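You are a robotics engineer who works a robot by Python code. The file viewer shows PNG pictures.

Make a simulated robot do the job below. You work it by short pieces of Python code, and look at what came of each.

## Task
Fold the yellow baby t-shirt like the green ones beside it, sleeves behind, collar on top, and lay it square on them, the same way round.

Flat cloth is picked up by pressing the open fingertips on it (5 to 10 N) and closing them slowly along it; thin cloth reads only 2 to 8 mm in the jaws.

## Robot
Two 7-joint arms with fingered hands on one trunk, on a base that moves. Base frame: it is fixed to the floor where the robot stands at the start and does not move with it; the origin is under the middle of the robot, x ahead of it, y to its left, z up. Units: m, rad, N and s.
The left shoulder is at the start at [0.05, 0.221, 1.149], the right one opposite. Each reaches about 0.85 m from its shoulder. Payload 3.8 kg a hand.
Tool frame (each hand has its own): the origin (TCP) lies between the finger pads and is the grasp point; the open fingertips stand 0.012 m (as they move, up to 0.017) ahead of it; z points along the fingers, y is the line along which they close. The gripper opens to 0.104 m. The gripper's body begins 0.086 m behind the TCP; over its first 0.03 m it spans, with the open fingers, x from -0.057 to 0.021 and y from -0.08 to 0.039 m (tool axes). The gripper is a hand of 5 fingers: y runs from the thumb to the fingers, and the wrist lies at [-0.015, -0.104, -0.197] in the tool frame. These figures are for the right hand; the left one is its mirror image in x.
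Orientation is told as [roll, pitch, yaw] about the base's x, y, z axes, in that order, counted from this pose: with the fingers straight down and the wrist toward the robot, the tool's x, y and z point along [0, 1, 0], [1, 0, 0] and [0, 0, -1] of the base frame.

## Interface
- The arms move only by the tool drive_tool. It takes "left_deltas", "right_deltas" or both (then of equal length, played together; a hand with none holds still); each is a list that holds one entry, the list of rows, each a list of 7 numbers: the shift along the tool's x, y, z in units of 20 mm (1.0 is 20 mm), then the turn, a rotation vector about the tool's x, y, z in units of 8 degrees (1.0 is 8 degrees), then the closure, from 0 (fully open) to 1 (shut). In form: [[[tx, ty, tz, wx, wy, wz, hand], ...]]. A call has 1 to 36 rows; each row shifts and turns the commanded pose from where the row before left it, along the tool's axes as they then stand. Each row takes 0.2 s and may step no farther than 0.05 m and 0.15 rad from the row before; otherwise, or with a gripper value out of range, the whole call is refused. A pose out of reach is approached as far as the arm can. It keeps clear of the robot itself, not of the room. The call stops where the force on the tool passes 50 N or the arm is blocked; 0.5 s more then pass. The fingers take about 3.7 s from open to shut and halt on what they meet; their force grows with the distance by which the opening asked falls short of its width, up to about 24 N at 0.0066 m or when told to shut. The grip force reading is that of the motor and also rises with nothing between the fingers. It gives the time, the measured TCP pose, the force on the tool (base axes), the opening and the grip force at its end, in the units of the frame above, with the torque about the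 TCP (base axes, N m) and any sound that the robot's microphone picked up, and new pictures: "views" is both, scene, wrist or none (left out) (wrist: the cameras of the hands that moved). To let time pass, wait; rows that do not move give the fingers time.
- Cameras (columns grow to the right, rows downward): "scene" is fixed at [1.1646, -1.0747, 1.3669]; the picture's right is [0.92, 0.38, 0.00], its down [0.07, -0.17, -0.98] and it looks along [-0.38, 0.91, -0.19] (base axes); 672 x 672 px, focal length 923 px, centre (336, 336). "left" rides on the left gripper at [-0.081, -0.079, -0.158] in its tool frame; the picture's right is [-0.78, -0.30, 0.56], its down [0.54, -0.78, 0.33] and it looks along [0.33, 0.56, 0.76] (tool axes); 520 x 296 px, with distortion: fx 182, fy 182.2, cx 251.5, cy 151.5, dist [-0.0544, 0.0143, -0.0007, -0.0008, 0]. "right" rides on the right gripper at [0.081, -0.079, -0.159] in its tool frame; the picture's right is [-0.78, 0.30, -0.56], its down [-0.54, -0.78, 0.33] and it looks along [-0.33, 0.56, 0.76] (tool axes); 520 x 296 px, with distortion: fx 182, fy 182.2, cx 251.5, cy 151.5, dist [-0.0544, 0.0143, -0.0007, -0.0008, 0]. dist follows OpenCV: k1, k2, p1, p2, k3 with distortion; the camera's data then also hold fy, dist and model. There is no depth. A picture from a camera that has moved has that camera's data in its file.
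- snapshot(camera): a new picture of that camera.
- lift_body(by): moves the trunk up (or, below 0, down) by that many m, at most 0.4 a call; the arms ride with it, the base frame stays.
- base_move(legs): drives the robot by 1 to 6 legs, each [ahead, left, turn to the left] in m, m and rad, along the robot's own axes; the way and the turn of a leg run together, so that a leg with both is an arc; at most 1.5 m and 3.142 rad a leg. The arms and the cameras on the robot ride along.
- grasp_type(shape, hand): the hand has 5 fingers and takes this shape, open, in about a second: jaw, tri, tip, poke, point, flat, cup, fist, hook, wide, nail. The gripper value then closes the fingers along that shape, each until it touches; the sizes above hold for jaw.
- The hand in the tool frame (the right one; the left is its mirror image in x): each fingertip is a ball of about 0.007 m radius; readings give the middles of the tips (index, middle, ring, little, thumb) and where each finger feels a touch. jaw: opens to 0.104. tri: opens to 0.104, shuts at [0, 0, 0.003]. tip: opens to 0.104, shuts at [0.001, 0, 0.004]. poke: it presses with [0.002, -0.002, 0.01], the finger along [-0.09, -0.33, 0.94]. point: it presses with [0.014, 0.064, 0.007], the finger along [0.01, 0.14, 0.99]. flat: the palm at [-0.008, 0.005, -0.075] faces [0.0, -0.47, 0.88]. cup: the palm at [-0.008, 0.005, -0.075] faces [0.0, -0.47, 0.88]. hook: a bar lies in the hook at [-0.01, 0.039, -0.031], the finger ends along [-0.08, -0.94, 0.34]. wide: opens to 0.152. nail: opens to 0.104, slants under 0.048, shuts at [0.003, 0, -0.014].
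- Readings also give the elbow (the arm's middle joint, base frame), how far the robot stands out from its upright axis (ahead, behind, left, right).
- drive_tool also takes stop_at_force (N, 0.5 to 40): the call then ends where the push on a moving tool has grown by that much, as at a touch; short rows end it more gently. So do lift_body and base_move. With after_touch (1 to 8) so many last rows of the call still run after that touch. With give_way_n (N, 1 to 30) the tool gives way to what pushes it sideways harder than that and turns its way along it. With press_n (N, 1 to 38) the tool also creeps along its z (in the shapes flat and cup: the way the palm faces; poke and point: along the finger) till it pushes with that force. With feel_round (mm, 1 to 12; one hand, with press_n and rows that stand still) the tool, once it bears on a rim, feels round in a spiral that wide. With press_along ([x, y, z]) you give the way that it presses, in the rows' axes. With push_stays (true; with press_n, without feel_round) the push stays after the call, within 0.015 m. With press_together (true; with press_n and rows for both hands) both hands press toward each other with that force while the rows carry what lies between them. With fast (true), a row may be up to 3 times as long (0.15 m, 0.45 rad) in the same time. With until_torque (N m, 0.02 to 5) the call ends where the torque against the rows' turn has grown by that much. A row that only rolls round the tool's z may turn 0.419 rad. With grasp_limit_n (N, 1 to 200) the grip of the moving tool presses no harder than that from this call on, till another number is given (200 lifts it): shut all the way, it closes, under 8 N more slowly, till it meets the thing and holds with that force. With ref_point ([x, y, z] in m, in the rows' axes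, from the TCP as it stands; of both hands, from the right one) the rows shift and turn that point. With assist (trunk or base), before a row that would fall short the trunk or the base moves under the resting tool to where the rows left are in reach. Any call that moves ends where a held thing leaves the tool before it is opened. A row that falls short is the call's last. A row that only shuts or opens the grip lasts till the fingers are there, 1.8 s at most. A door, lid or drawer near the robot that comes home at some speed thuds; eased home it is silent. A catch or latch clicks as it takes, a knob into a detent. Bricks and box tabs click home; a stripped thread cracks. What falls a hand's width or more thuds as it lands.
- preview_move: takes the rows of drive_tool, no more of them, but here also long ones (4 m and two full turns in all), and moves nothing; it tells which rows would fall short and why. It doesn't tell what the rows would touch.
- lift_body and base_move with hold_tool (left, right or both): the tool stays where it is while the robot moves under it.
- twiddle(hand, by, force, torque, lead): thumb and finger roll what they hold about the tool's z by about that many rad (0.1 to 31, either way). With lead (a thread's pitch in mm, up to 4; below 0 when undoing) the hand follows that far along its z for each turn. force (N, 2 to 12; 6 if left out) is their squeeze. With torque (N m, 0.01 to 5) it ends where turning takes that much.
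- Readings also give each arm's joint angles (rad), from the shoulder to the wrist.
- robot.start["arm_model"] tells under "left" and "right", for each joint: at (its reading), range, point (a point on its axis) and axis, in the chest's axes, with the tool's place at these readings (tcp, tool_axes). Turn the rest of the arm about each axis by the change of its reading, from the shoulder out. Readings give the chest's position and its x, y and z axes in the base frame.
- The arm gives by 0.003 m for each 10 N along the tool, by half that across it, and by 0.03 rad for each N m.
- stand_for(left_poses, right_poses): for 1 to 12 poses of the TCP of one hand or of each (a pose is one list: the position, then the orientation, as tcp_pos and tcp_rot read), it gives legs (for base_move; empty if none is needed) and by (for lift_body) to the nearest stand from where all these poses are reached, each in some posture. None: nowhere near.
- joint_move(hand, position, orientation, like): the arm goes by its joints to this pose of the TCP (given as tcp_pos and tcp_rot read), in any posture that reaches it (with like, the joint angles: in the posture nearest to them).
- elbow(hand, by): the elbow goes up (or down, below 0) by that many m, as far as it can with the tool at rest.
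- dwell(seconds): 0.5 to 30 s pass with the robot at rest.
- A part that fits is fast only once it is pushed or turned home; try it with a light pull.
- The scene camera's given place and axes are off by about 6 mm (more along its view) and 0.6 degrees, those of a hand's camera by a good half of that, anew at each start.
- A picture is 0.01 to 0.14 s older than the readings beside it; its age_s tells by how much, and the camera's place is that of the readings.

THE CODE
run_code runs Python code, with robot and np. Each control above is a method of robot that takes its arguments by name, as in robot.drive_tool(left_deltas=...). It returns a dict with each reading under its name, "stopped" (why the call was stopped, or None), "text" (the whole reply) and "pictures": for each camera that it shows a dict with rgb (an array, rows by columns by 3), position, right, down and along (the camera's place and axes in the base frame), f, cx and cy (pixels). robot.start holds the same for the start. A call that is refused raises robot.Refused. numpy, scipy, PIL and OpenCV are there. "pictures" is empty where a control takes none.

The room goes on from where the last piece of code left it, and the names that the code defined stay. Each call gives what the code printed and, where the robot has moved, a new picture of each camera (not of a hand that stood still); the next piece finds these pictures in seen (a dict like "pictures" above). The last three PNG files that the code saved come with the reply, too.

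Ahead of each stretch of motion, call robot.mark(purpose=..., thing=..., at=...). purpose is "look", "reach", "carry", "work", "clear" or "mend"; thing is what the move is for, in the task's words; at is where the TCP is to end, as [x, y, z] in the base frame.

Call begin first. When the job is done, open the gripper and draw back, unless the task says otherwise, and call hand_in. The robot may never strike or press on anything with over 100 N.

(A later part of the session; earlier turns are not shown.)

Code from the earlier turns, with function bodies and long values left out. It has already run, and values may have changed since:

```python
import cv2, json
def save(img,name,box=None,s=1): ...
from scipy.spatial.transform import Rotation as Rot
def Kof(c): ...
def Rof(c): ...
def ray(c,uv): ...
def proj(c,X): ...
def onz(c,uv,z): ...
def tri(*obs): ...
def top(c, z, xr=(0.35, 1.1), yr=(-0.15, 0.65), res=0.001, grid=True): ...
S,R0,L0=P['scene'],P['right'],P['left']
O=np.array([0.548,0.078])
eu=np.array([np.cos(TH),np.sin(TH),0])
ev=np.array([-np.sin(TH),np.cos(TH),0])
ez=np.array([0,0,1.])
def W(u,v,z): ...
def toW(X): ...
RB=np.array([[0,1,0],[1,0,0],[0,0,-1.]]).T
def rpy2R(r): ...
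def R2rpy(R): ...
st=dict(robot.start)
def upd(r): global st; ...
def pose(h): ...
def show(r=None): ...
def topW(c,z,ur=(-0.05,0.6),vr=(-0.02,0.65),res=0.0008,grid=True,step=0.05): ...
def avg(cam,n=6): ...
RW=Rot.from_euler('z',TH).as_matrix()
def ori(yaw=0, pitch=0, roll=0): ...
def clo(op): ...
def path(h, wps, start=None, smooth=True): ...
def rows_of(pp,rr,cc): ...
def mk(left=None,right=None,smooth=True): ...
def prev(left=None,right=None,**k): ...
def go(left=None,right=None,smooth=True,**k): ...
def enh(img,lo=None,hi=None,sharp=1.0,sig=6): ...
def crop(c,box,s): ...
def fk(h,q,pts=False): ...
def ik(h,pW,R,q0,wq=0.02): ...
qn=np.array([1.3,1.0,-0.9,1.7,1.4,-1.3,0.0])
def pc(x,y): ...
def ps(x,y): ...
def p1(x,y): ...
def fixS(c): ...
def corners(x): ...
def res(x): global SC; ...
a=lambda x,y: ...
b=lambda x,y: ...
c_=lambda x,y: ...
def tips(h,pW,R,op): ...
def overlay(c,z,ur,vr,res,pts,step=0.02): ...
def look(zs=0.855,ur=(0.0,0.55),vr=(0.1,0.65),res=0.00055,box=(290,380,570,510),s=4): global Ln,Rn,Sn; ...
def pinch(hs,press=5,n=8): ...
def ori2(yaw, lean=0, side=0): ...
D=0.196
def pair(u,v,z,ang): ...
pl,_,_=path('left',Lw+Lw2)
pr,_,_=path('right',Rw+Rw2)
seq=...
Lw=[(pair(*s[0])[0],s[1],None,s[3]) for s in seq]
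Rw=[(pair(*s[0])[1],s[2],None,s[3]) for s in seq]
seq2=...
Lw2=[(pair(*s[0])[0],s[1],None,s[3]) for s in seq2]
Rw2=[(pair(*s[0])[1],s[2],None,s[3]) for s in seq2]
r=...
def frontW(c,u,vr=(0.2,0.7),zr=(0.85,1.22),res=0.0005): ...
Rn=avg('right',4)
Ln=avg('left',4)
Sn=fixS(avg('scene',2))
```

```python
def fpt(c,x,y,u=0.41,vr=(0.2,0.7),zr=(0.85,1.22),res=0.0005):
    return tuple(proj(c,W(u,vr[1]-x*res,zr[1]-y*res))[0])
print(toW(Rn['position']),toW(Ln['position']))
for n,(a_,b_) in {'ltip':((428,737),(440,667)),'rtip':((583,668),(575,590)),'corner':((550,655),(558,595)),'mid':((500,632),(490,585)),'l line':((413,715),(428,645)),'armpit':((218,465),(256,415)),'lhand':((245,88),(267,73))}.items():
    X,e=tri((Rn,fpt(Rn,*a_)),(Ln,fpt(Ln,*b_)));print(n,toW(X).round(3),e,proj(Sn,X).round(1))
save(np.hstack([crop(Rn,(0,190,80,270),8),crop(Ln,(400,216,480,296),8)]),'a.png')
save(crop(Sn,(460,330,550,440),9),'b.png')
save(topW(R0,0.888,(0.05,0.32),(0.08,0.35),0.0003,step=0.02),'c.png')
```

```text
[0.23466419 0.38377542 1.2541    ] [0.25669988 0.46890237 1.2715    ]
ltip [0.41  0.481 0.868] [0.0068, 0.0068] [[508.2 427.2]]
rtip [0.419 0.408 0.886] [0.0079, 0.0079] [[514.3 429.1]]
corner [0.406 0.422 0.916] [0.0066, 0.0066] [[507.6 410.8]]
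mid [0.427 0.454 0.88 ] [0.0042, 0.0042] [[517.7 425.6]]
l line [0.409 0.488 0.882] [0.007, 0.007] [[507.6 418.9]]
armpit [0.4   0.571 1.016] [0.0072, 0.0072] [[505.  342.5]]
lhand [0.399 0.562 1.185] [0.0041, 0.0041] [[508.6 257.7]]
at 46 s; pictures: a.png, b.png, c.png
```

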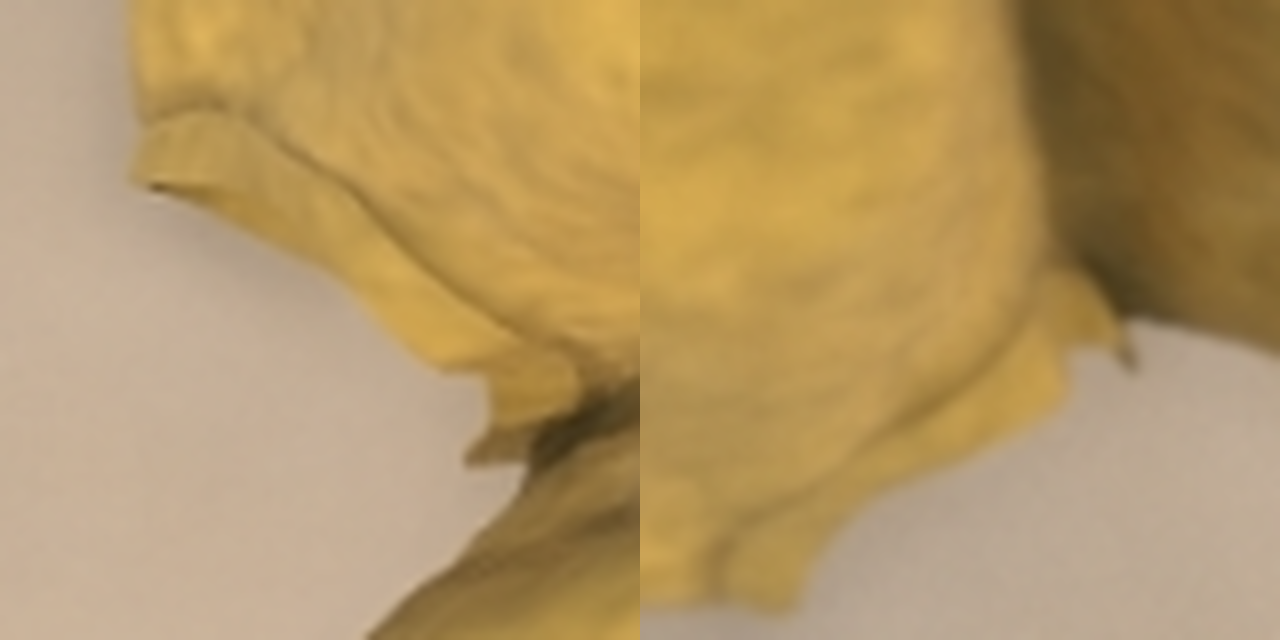

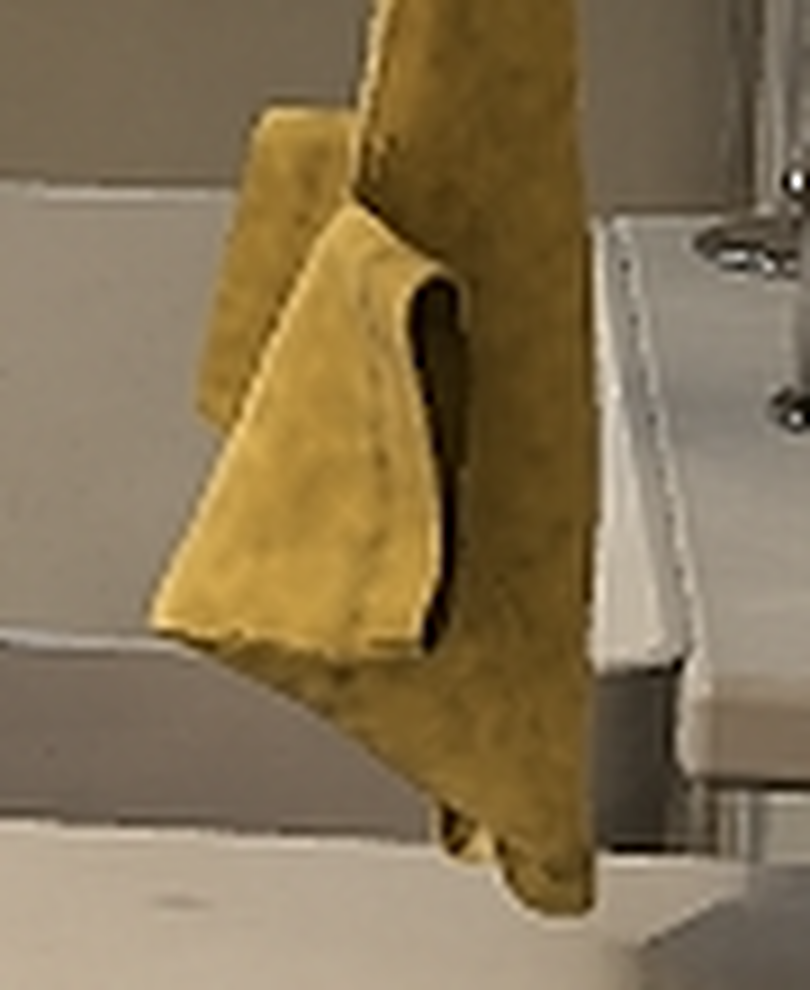

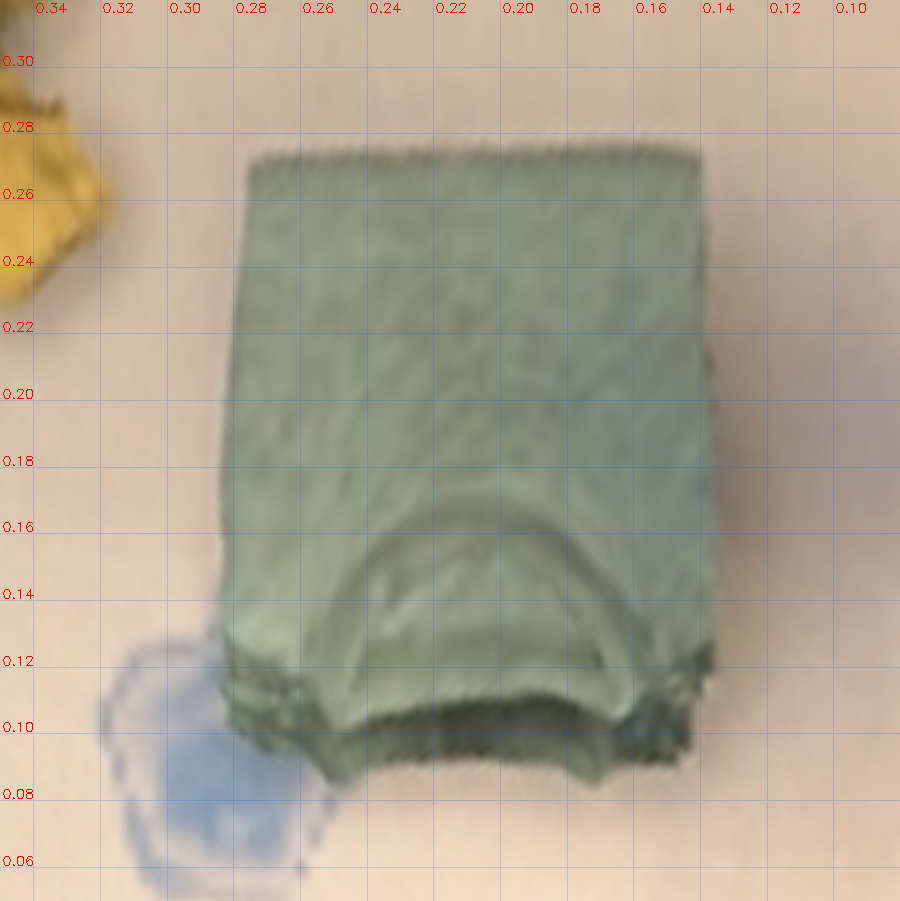

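```python
D=0.198
seq2=[((0.39,0.45,1.145,90),ori2(-3,33),ori2(31,33),3),((0.32,0.452,1.07,90),ori2(0,28),ori2(34,28),4),((0.24,0.448,1.0,90),ori2(0,24),ori2(39,24),4)]
Lw2=[(pair(*s[0])[0],s[1],None,s[3]) for s in seq2];Rw2=[(pair(*s[0])[1],s[2],None,s[3]) for s in seq2]
r=prev(Lw2,Rw2)
if 'every row is in reach' in r['text']:
    r=go(Lw2,Rw2)
    look(box=(360,340,600,500),s=4.5)
```

```text
left_deltas 11 max step 0.028 rot 0.025
right_deltas 11 max step 0.027 rot 0.028
every row is in reach
left fingertips at the last pose, as now bent (base frame): [[0.671, 0.661, 1.001], [0.668, 0.679, 1.0], [0.659, 0.692, 1.002], [0.652, 0.706, 1.014], [0.662, 0.665, 1.002]]
right fingertips at the last pose, as now bent (base frame): [[0.709, 0.484, 1.0], [0.717, 0.47, 1.004], [0.727, 0.459, 1.009], [0.734, 0.448, 1.024], [0.703, 0.472, 1.001]]
left_deltas 11 max step 0.028 rot 0.025
right_deltas 11 max step 0.027 rot 0.028
t 49.2 stopped None
left W [0.2406 0.5462 0.9995] rpyW [  0.  -24.3   0.1] F [0.6, -1.2, -0.1] open 0.0039 gf 24.2 q [1.1, 0.916, -0.941, 2.121, 0.403, -1.286, 1.054] elb [-0.12  0.82  1.05]
right W [0.2398 0.3486 1.0002] rpyW [-15.4 -18.7  41.5] F [0.2, 1.0, -0.2] open 0.0056 gf 23.4 q [1.684, 0.778, -1.541, 1.951, -2.365, 0.883, -2.456] elb [-0.06 -0.02  1.14]
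left joints allow a turn about the tool's z of: [3.84, -1.92]
right joints allow a turn about the tool's z of: [5.76, -0.349]
stops so far: 1
at 49 s; pictures: scene, right, left, a.png, b.png, c.png
```

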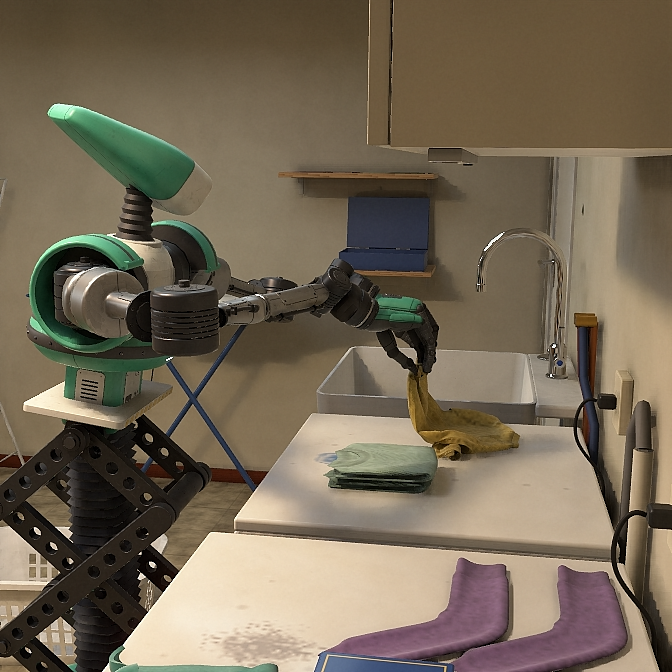

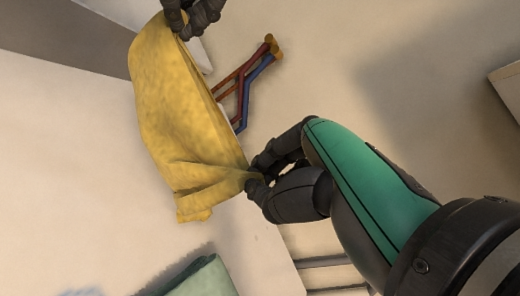

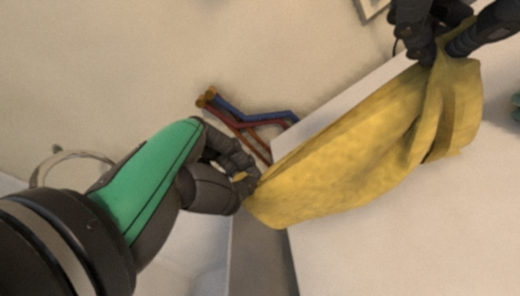

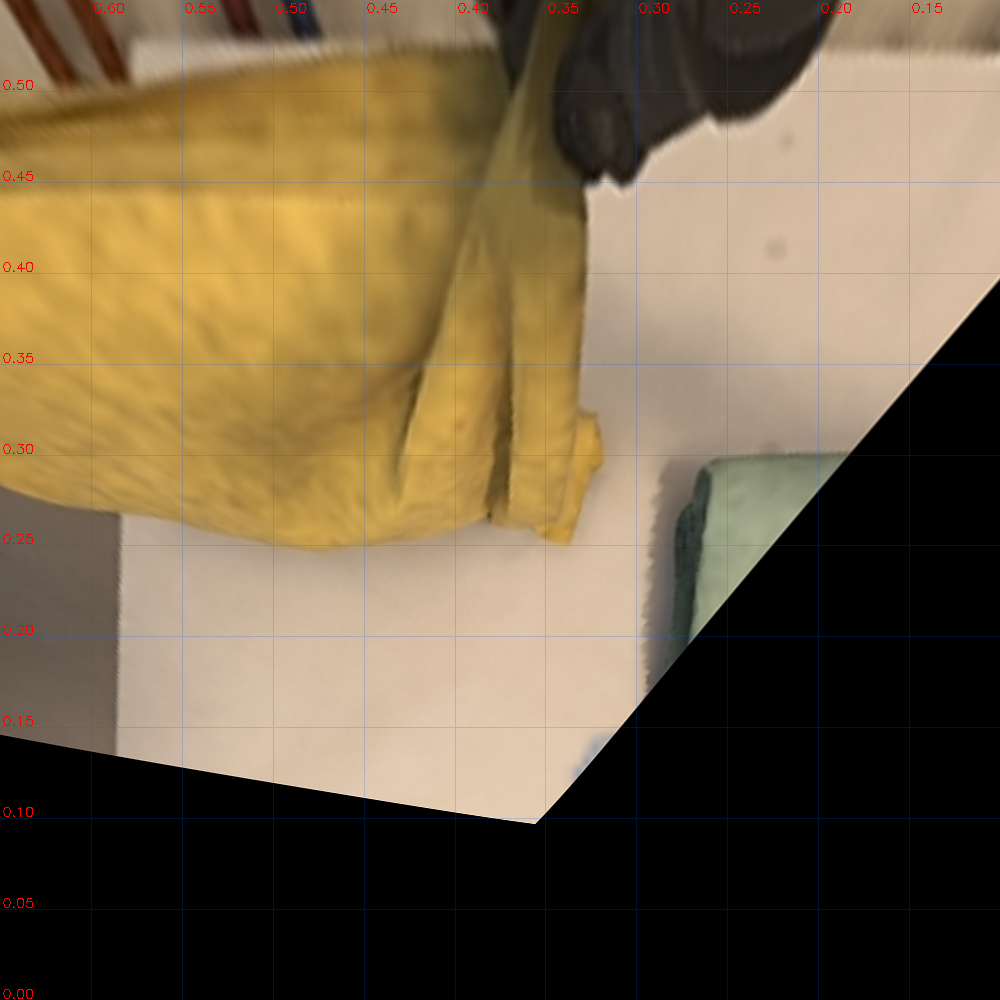

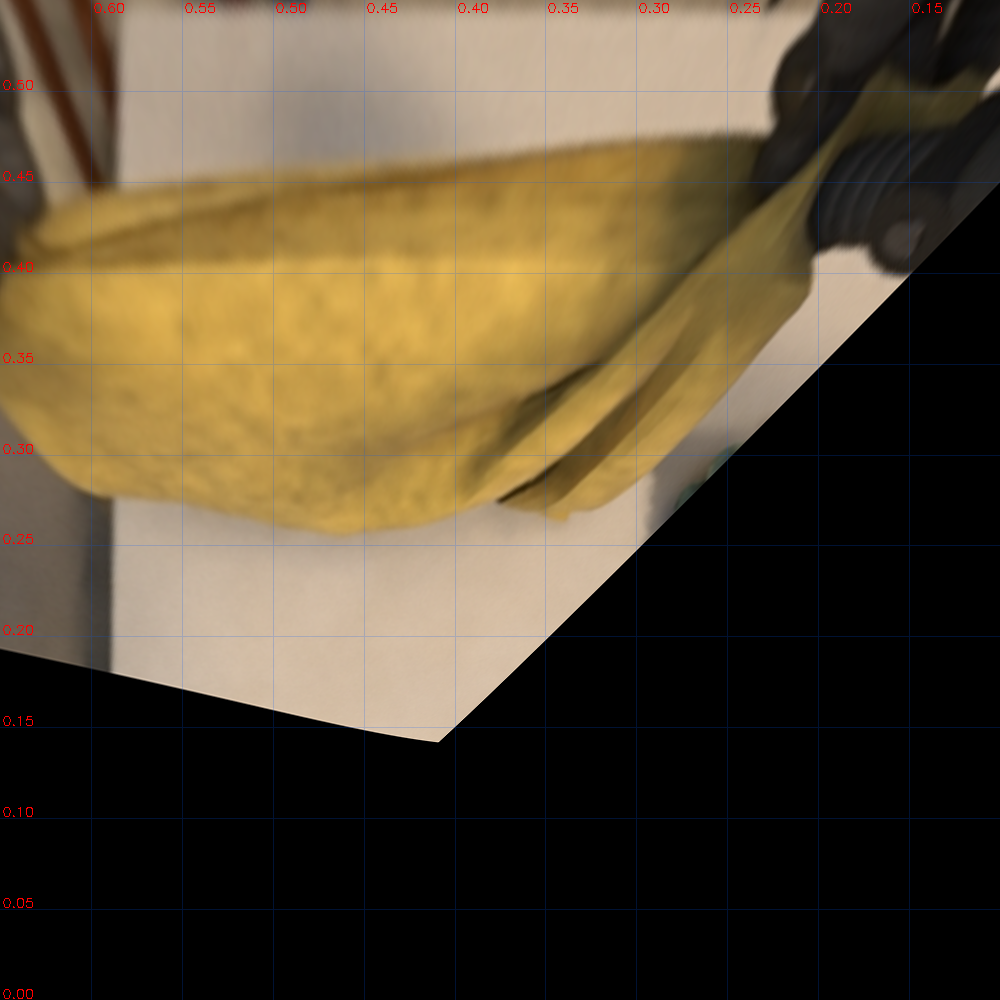

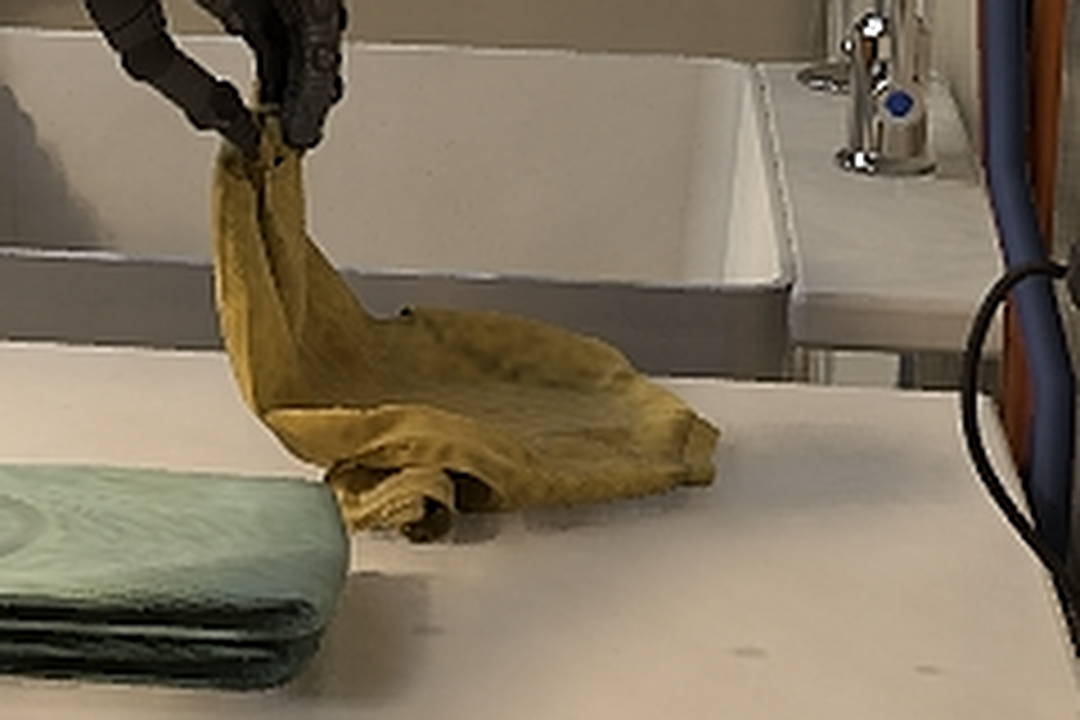

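```python
seq3=[((0.15,0.445,0.92,90),ori2(0,18),ori2(46,18),5),((0.075,0.442,0.873,90),ori2(0,10),ori2(52,10),5)]
Lw2=[(pair(*s[0])[0],s[1],None,s[3]) for s in seq3];Rw2=[(pair(*s[0])[1],s[2],None,s[3]) for s in seq3]
r=prev(Lw2,Rw2)
if 'every row is in reach' in r['text']:
    r=go(Lw2,Rw2)
    look(box=(290,370,570,510),s=4)
```

```text
left_deltas 10 max step 0.027 rot 0.028
right_deltas 10 max step 0.027 rot 0.035
every row is in reach
left fingertips at the last pose, as now bent (base frame): [[0.51, 0.619, 0.873], [0.507, 0.636, 0.872], [0.499, 0.65, 0.875], [0.495, 0.664, 0.887], [0.502, 0.623, 0.875]]
right fingertips at the last pose, as now bent (base frame): [[0.547, 0.442, 0.87], [0.558, 0.431, 0.872], [0.571, 0.422, 0.877], [0.584, 0.416, 0.892], [0.543, 0.43, 0.874]]
left_deltas 10 max step 0.027 rot 0.028
right_deltas 10 max step 0.027 rot 0.035
t 51.9 stopped None
left W [0.0746 0.5412 0.8742] rpyW [-0.  -9.9  0.2] F [0.9, -1.1, 0.0] open 0.0039 gf 23.6 q [0.787, 1.138, -1.061, 2.508, 0.297, -1.396, 1.304] elb [-0.19  0.86  1.04]
right W [0.075  0.3426 0.8733] rpyW [-7.9 -6.3 52.3] F [0.0, 1.0, -0.1] open 0.0056 gf 24.1 q [1.531, 0.969, -1.707, 2.316, -2.405, 0.852, -2.47] elb [-0.1  -0.06  1.11]
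left joints allow a turn about the tool's z of: [4.363, -0.698]
right joints allow a turn about the tool's z of: [5.76, -0.349]
stops so far: 1
at 52 s; pictures: scene, right, left, a.png, b.png, c.png
```

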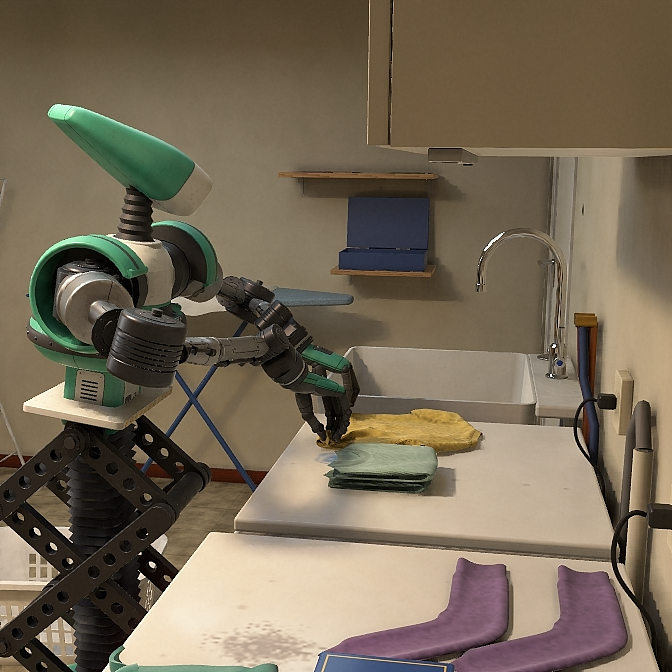

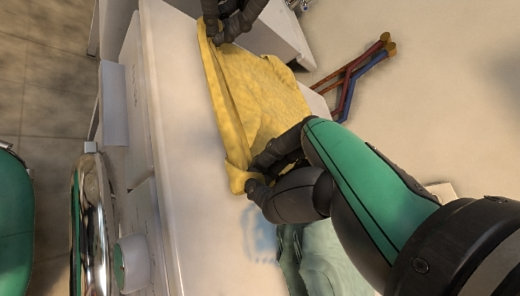

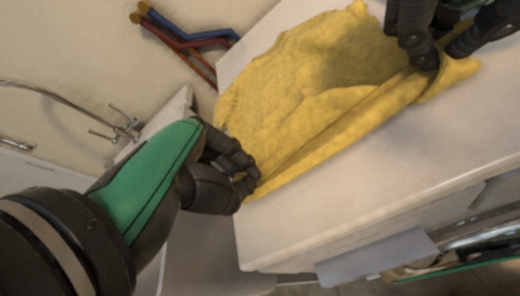

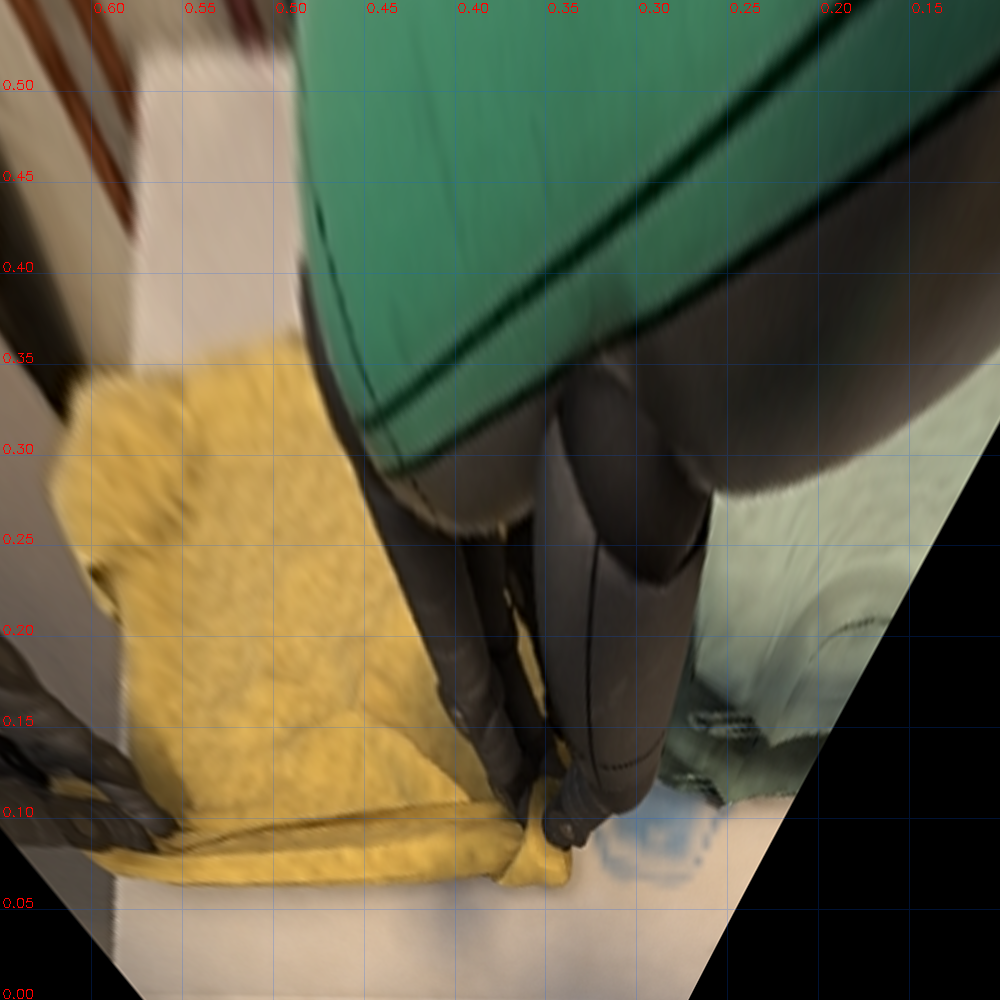

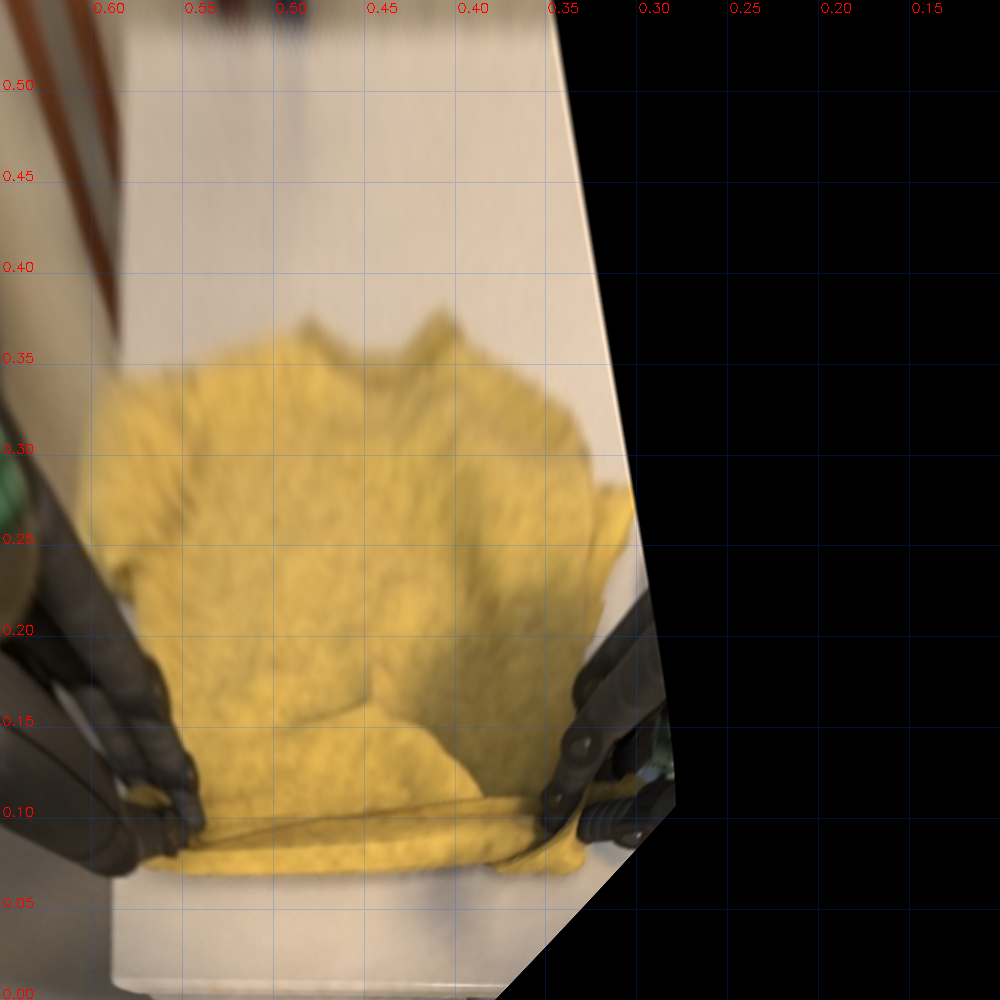

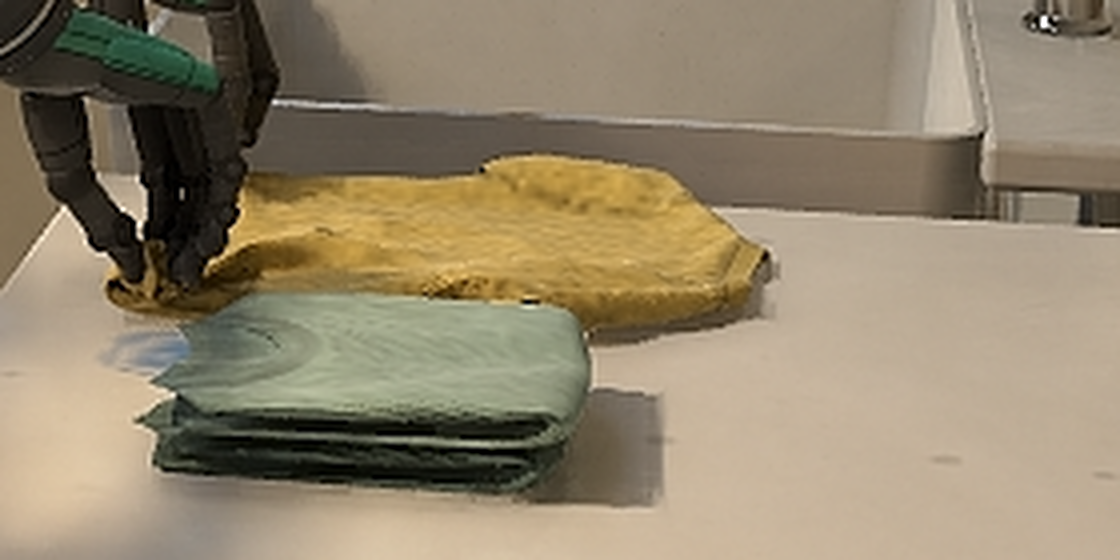

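```python
robot.mark(purpose='clear',thing='yellow baby t-shirt',at=W(0.17,0.56,0.99).tolist())
Lw=[((0.070,0.542,0.872),None,clo(0.028),5),((0.068,0.543,0.915),ori2(-3,8),clo(0.04),3),((0.19,0.57,1.0),ori(-25),clo(0.045),6)]
Rw=[((0.070,0.341,0.872),None,clo(0.028),5),((0.068,0.34,0.915),ori2(48,8),clo(0.04),3),((0.19,0.30,1.0),ori(20),clo(0.045),6)]
r=prev(Lw,Rw)
if 'every row is in reach' in r['text']:
    r=go(Lw,Rw)
    look(ur=(0.0,0.45),vr=(0.2,0.68),res=0.00045,box=(290,370,570,510),s=4)
```

```text
left_deltas 14 max step 0.036 rot 0.068
right_deltas 14 max step 0.037 rot 0.085
left hand would fall short: row 6, 7, 8 (row 6: joint 4 at its end (1 is at the shoulder); short by 0.009 m and 0.017 rad; another posture of the arm reaches the last pose; with assist the robot looks for a place from which the rows are in reach)
left fingertips at the last pose, as now bent (base frame): [[0.614, 0.668, 0.996], [0.618, 0.686, 0.995], [0.617, 0.701, 0.999], [0.622, 0.716, 1.011], [0.608, 0.676, 1.0]]
right fingertips at the last pose, as now bent (base frame): [[0.675, 0.424, 0.996], [0.679, 0.409, 0.997], [0.686, 0.394, 1.0], [0.696, 0.382, 1.012], [0.666, 0.416, 1.001]]
at 52 s; pictures: scene
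```

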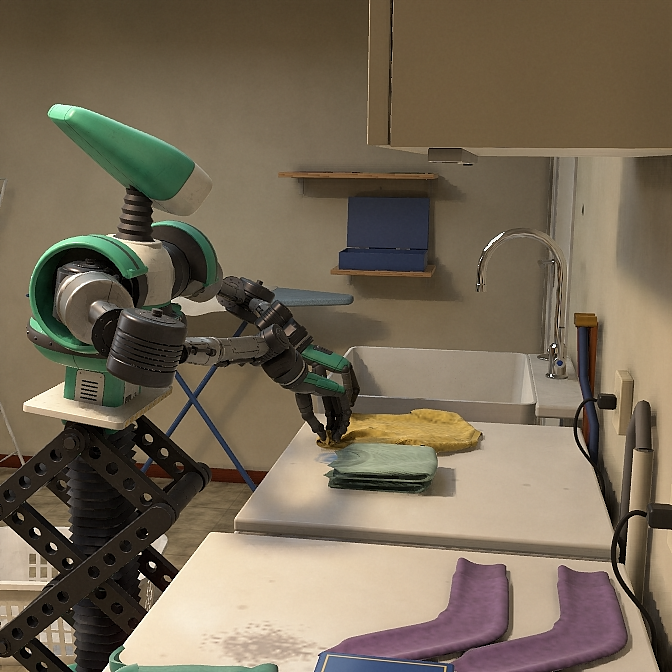

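```python
Lw=[((0.070,0.542,0.873),ori2(0,6),clo(0.028),5),((0.068,0.543,0.915),ori2(-6,0),clo(0.04),3),((0.19,0.57,1.0),ori(-25),clo(0.045),6)]
Rw=[((0.070,0.341,0.873),ori2(52,8),clo(0.028),5),((0.068,0.34,0.915),ori2(48,4),clo(0.04),3),((0.19,0.30,1.0),ori(20),clo(0.045),6)]
r=prev(Lw,Rw)
if 'every row is in reach' in r['text']:
    r=go(Lw,Rw)
    look(ur=(0.0,0.45),vr=(0.2,0.68),res=0.00045,box=(290,370,570,510),s=4)
```

```text
left_deltas 14 max step 0.037 rot 0.055
right_deltas 14 max step 0.037 rot 0.082
every row is in reach
left fingertips at the last pose, as now bent (base frame): [[0.614, 0.668, 0.996], [0.618, 0.686, 0.995], [0.617, 0.701, 0.999], [0.622, 0.716, 1.011], [0.608, 0.676, 1.0]]
right fingertips at the last pose, as now bent (base frame): [[0.675, 0.424, 0.996], [0.679, 0.409, 0.997], [0.686, 0.394, 1.0], [0.696, 0.382, 1.012], [0.666, 0.416, 1.001]]
left_deltas 14 max step 0.037 rot 0.055
right_deltas 14 max step 0.037 rot 0.082
t 55.2 stopped None
left W [0.191  0.5692 0.9999] rpyW [ -0.2   0.1 -25.2] F [0.2, 0.1, 0.3] open 0.0424 gf 0.0 q [1.197, 0.984, -0.82, 1.962, 1.178, -1.358, 0.386] elb [-0.12  0.84  1.08]
right W [0.1913 0.3006 1.0003] rpyW [-0.1  0.4 20.3] F [0.2, 0.0, -0.1] open 0.0437 gf 0.1 q [1.791, 0.82, -1.517, 1.937, -1.939, 1.204, -2.309] elb [-0.07 -0.03  1.17]
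left joints allow a turn about the tool's z of: [2.967, -2.967]
right joints allow a turn about the tool's z of: [5.76, -0.349]
stops so far: 1
at 55 s; pictures: scene, right, left, a.png, b.png, c.png
```

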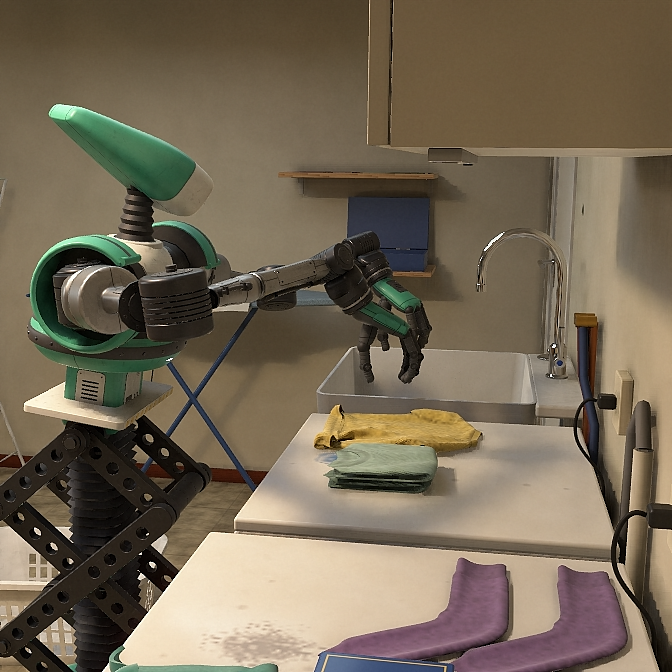

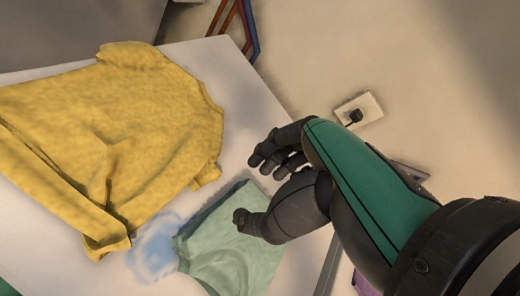

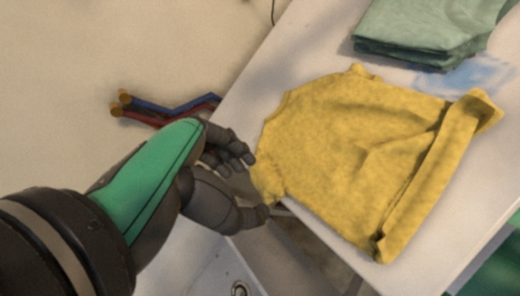

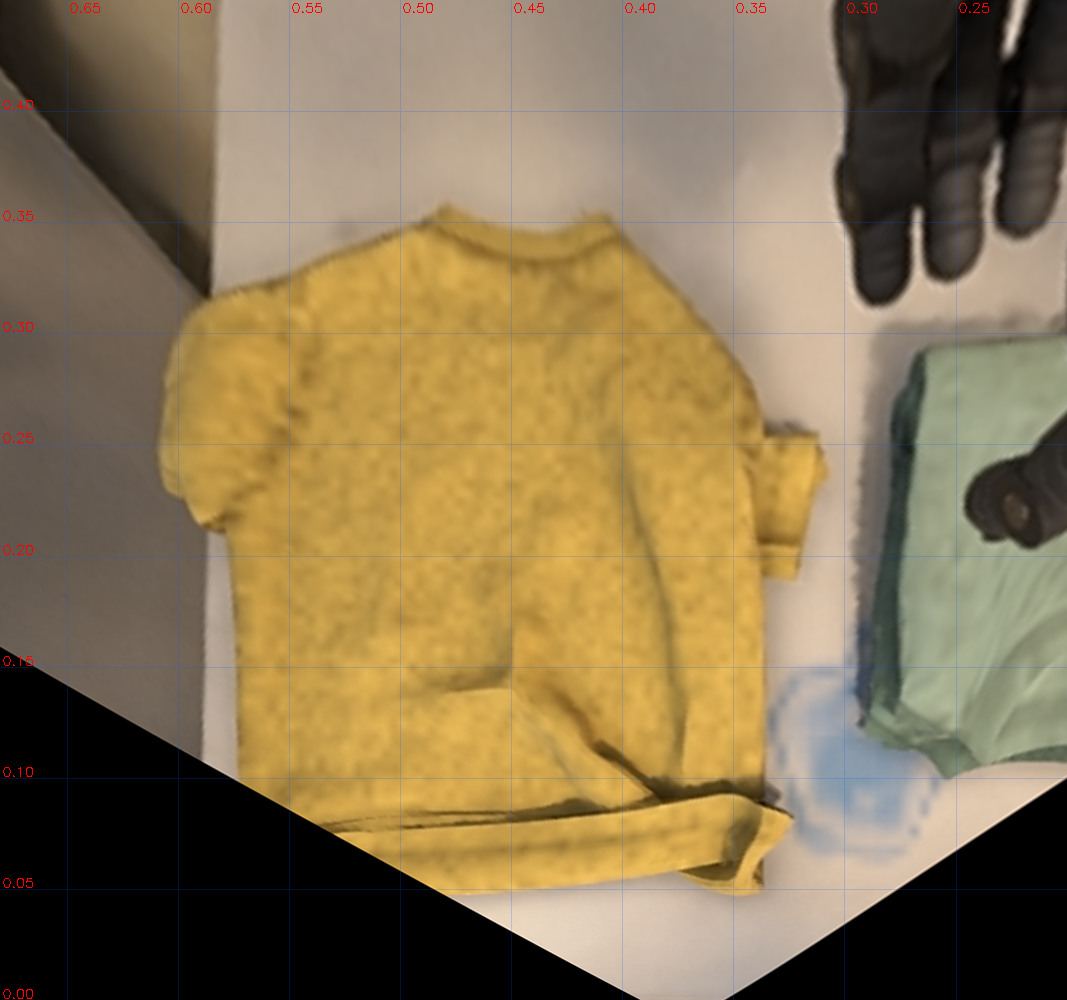

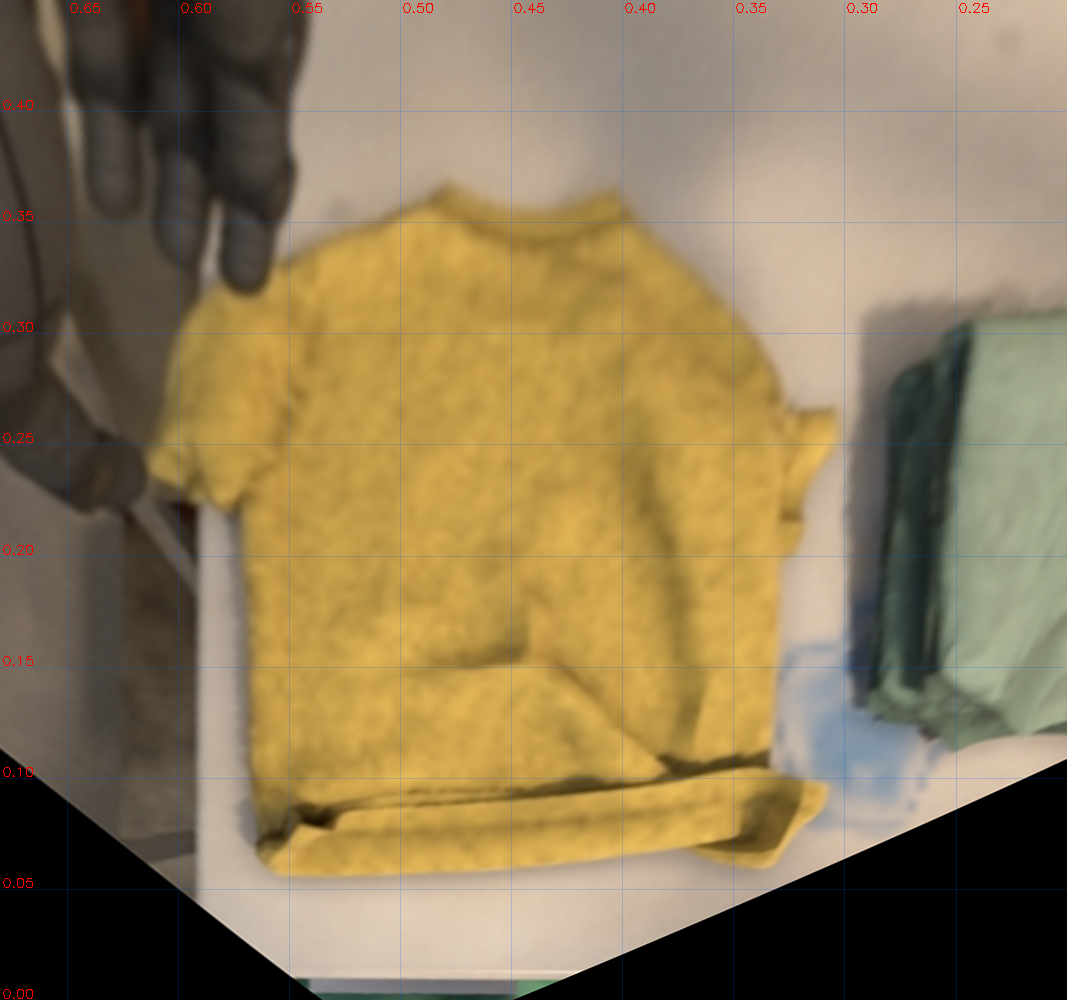

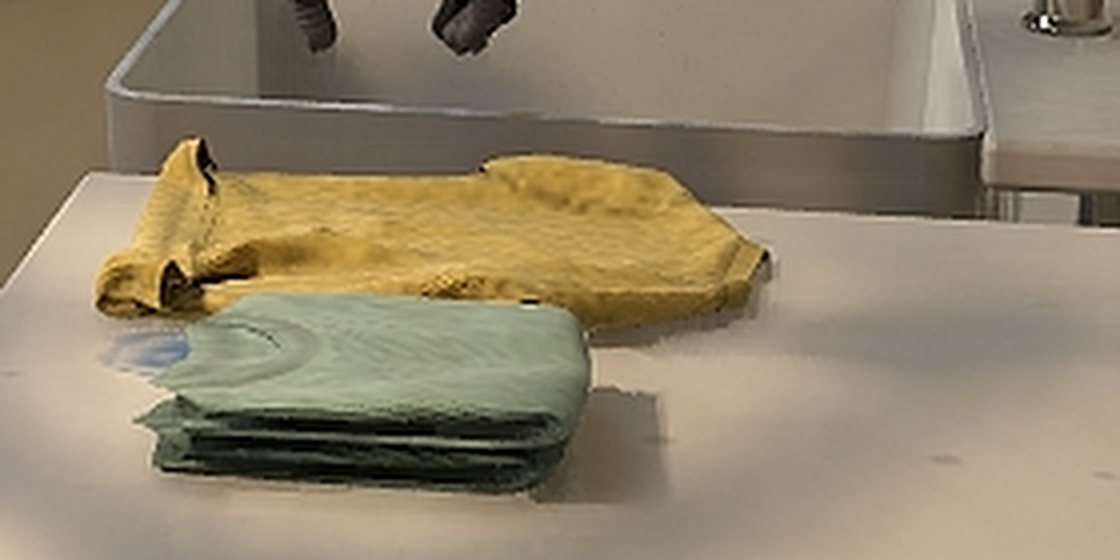

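```python
qr=np.array(st['right_joint angles']); ql=np.array(st['left_joint angles'])
def chk(h,pw,R,q0):
    q,ep,er,el=ik(h,pw,R,q0); return ('ok ' if ep<.002 and er<.015 else 'NO ')+str(q)
for pw,ys,sd in [((0.245,0.32,0.86),(30,45,60),0),((0.29,0.27,0.87),(30,45,60),0),((0.29,0.47,0.89),(15,30,45,60),0),((0.29,0.47,0.89),(15,30,45,60),-25),((0.05,0.555,0.86),(45,60,75,90),0),((0.05,0.46,0.885),(45,60,75,90),30)]:
    for y in ys: print(pw,y,sd,'| now:',chk('right',pw,ori2(y,0,sd),qr),'| other:',chk('right',pw,ori2(y,0,sd),qn))
save(crop(Rn,(150,120,270,230),9),'a.png');save(crop(Rn,(70,25,190,105),9),'b.png');save(crop(Ln,(225,130,325,230),9),'c.png')
```

```text
(0.245, 0.32, 0.86) 30 0 | now: ok [ 1.56  0.67 -1.64  1.63 -2.05  0.86 -2.54] | other: ok [ 1.15  0.6  -1.1   1.63  0.88 -1.11  0.4 ]
(0.245, 0.32, 0.86) 45 0 | now: ok [ 1.64  0.67 -1.73  1.55 -1.72  0.72 -2.98] | other: ok [ 1.18  0.61 -1.1   1.55  1.12 -1.04  0.03]
(0.245, 0.32, 0.86) 60 0 | now: NO [ 2.    0.56 -2.24  1.64 -1.57  0.39 -2.98] | other: ok [ 1.19  0.58 -1.07  1.44  1.33 -1.08 -0.37]
(0.29, 0.27, 0.87) 30 0 | now: ok [ 1.55  0.69 -1.58  1.45 -1.88  0.83 -2.81] | other: ok [ 1.21  0.62 -1.08  1.45  1.03 -1.06  0.2 ]
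(0.29, 0.27, 0.87) 45 0 | now: NO [ 1.87  0.65 -2.04  1.48 -1.57  0.55 -2.98] | other: ok [ 1.23  0.6  -1.06  1.35  1.25 -1.05 -0.2 ]
(0.29, 0.27, 0.87) 60 0 | now: NO [ 2.06  0.57 -2.34  1.58 -1.57  0.31 -2.98] | other: ok [ 1.24  0.54 -1.01  1.2   1.43 -1.14 -0.59]
(0.29, 0.47, 0.89) 15 0 | now: ok [ 1.62  0.11 -1.63  1.15 -2.13  1.04 -2.19] | other: ok [ 1.37  0.07 -1.24  1.15  0.69 -1.22  0.78]
(0.29, 0.47, 0.89) 30 0 | now: ok [ 1.6   0.15 -1.6   1.14 -1.99  0.93 -2.55] | other: ok [ 1.36  0.11 -1.21  1.14  0.85 -1.11  0.46]
(0.29, 0.47, 0.89) 45 0 | now: ok [ 1.58  0.16 -1.55  1.06 -1.78  0.87 -2.98] | other: ok [ 1.37  0.12 -1.19  1.06  1.06 -1.04  0.08]
(0.29, 0.47, 0.89) 60 0 | now: NO [ 1.8   0.19 -1.91  1.22 -1.57  0.61 -2.98] | other: ok [ 1.38  0.07 -1.14  0.92  1.27 -1.06 -0.34]
(0.29, 0.47, 0.89) 15 -25 | now: ok [ 1.67 -0.25 -1.75  0.73 -2.14  1.29 -2.42] | other: ok [ 1.52 -0.24 -1.45  0.73  0.68 -1.38  0.64]
(0.29, 0.47, 0.89) 30 -25 | now: ok [ 1.66 -0.19 -1.7   0.76 -2.03  1.22 -2.72] | other: ok [ 1.53 -0.19 -1.4   0.76  0.81 -1.31  0.35]
(0.29, 0.47, 0.89) 45 -25 | now: NO [ 1.8  -0.18 -1.96  0.77 -1.59  1.04 -2.98] | other: ok [ 1.54 -0.2  -1.35  0.67  0.96 -1.27  0.01]
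(0.29, 0.47, 0.89) 60 -25 | now: NO [ 1.88 -0.07 -2.03  1.02 -1.57  0.92 -2.98] | other: ok [ 1.56 -0.3  -1.27  0.42  1.11 -1.26 -0.41]
(0.05, 0.555, 0.86) 45 0 | now: ok [ 1.54  0.17 -1.69  1.84 -2.34  1.11 -2.07] | other: ok [ 1.1   0.14 -1.34  1.84  0.57 -1.36  0.76]
(0.05, 0.555, 0.86) 60 0 | now: ok [ 1.55  0.21 -1.69  1.81 -2.18  0.94 -2.41] | other: ok [ 1.13  0.18 -1.32  1.81  0.76 -1.22  0.46]
(0.05, 0.555, 0.86) 75 0 | now: ok [ 1.54  0.23 -1.66  1.75 -1.95  0.85 -2.84] | other: ok [ 1.17  0.2  -1.32  1.75  0.99 -1.13  0.13]
(0.05, 0.555, 0.86) 90 0 | now: NO [ 1.95  0.11 -2.07  1.75 -1.57  0.42 -2.98] | other: ok [ 1.19  0.18 -1.3   1.65  1.21 -1.13 -0.24]
(0.05, 0.46, 0.885) 45 30 | now: ok [ 1.15  0.81 -1.47  2.22 -2.6   0.57 -2.11] | other: ok [ 0.61  0.65 -0.93  2.22  0.69 -0.8   0.53]
(0.05, 0.46, 0.885) 60 30 | now: ok [ 1.3   0.83 -1.6   2.14 -2.3   0.34 -2.52] | other: ok [ 0.74  0.72 -1.02  2.14  1.02 -0.64  0.15]
(0.05, 0.46, 0.885) 75 30 | now: ok [ 1.8   0.71 -2.12  2.05 -2.27 -0.06 -2.49] | other: ok [ 0.81  0.72 -1.05  2.05  1.41 -0.63 -0.37]
(0.05, 0.46, 0.885) 90 30 | now: ok [ 1.94  0.59 -2.27  1.95 -2.55 -0.31 -2.32] | other: ok [ 0.77  0.64 -0.96  1.95  1.63 -0.81 -0.8 ]
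at 55 s; pictures: a.png, b.png, c.png
```

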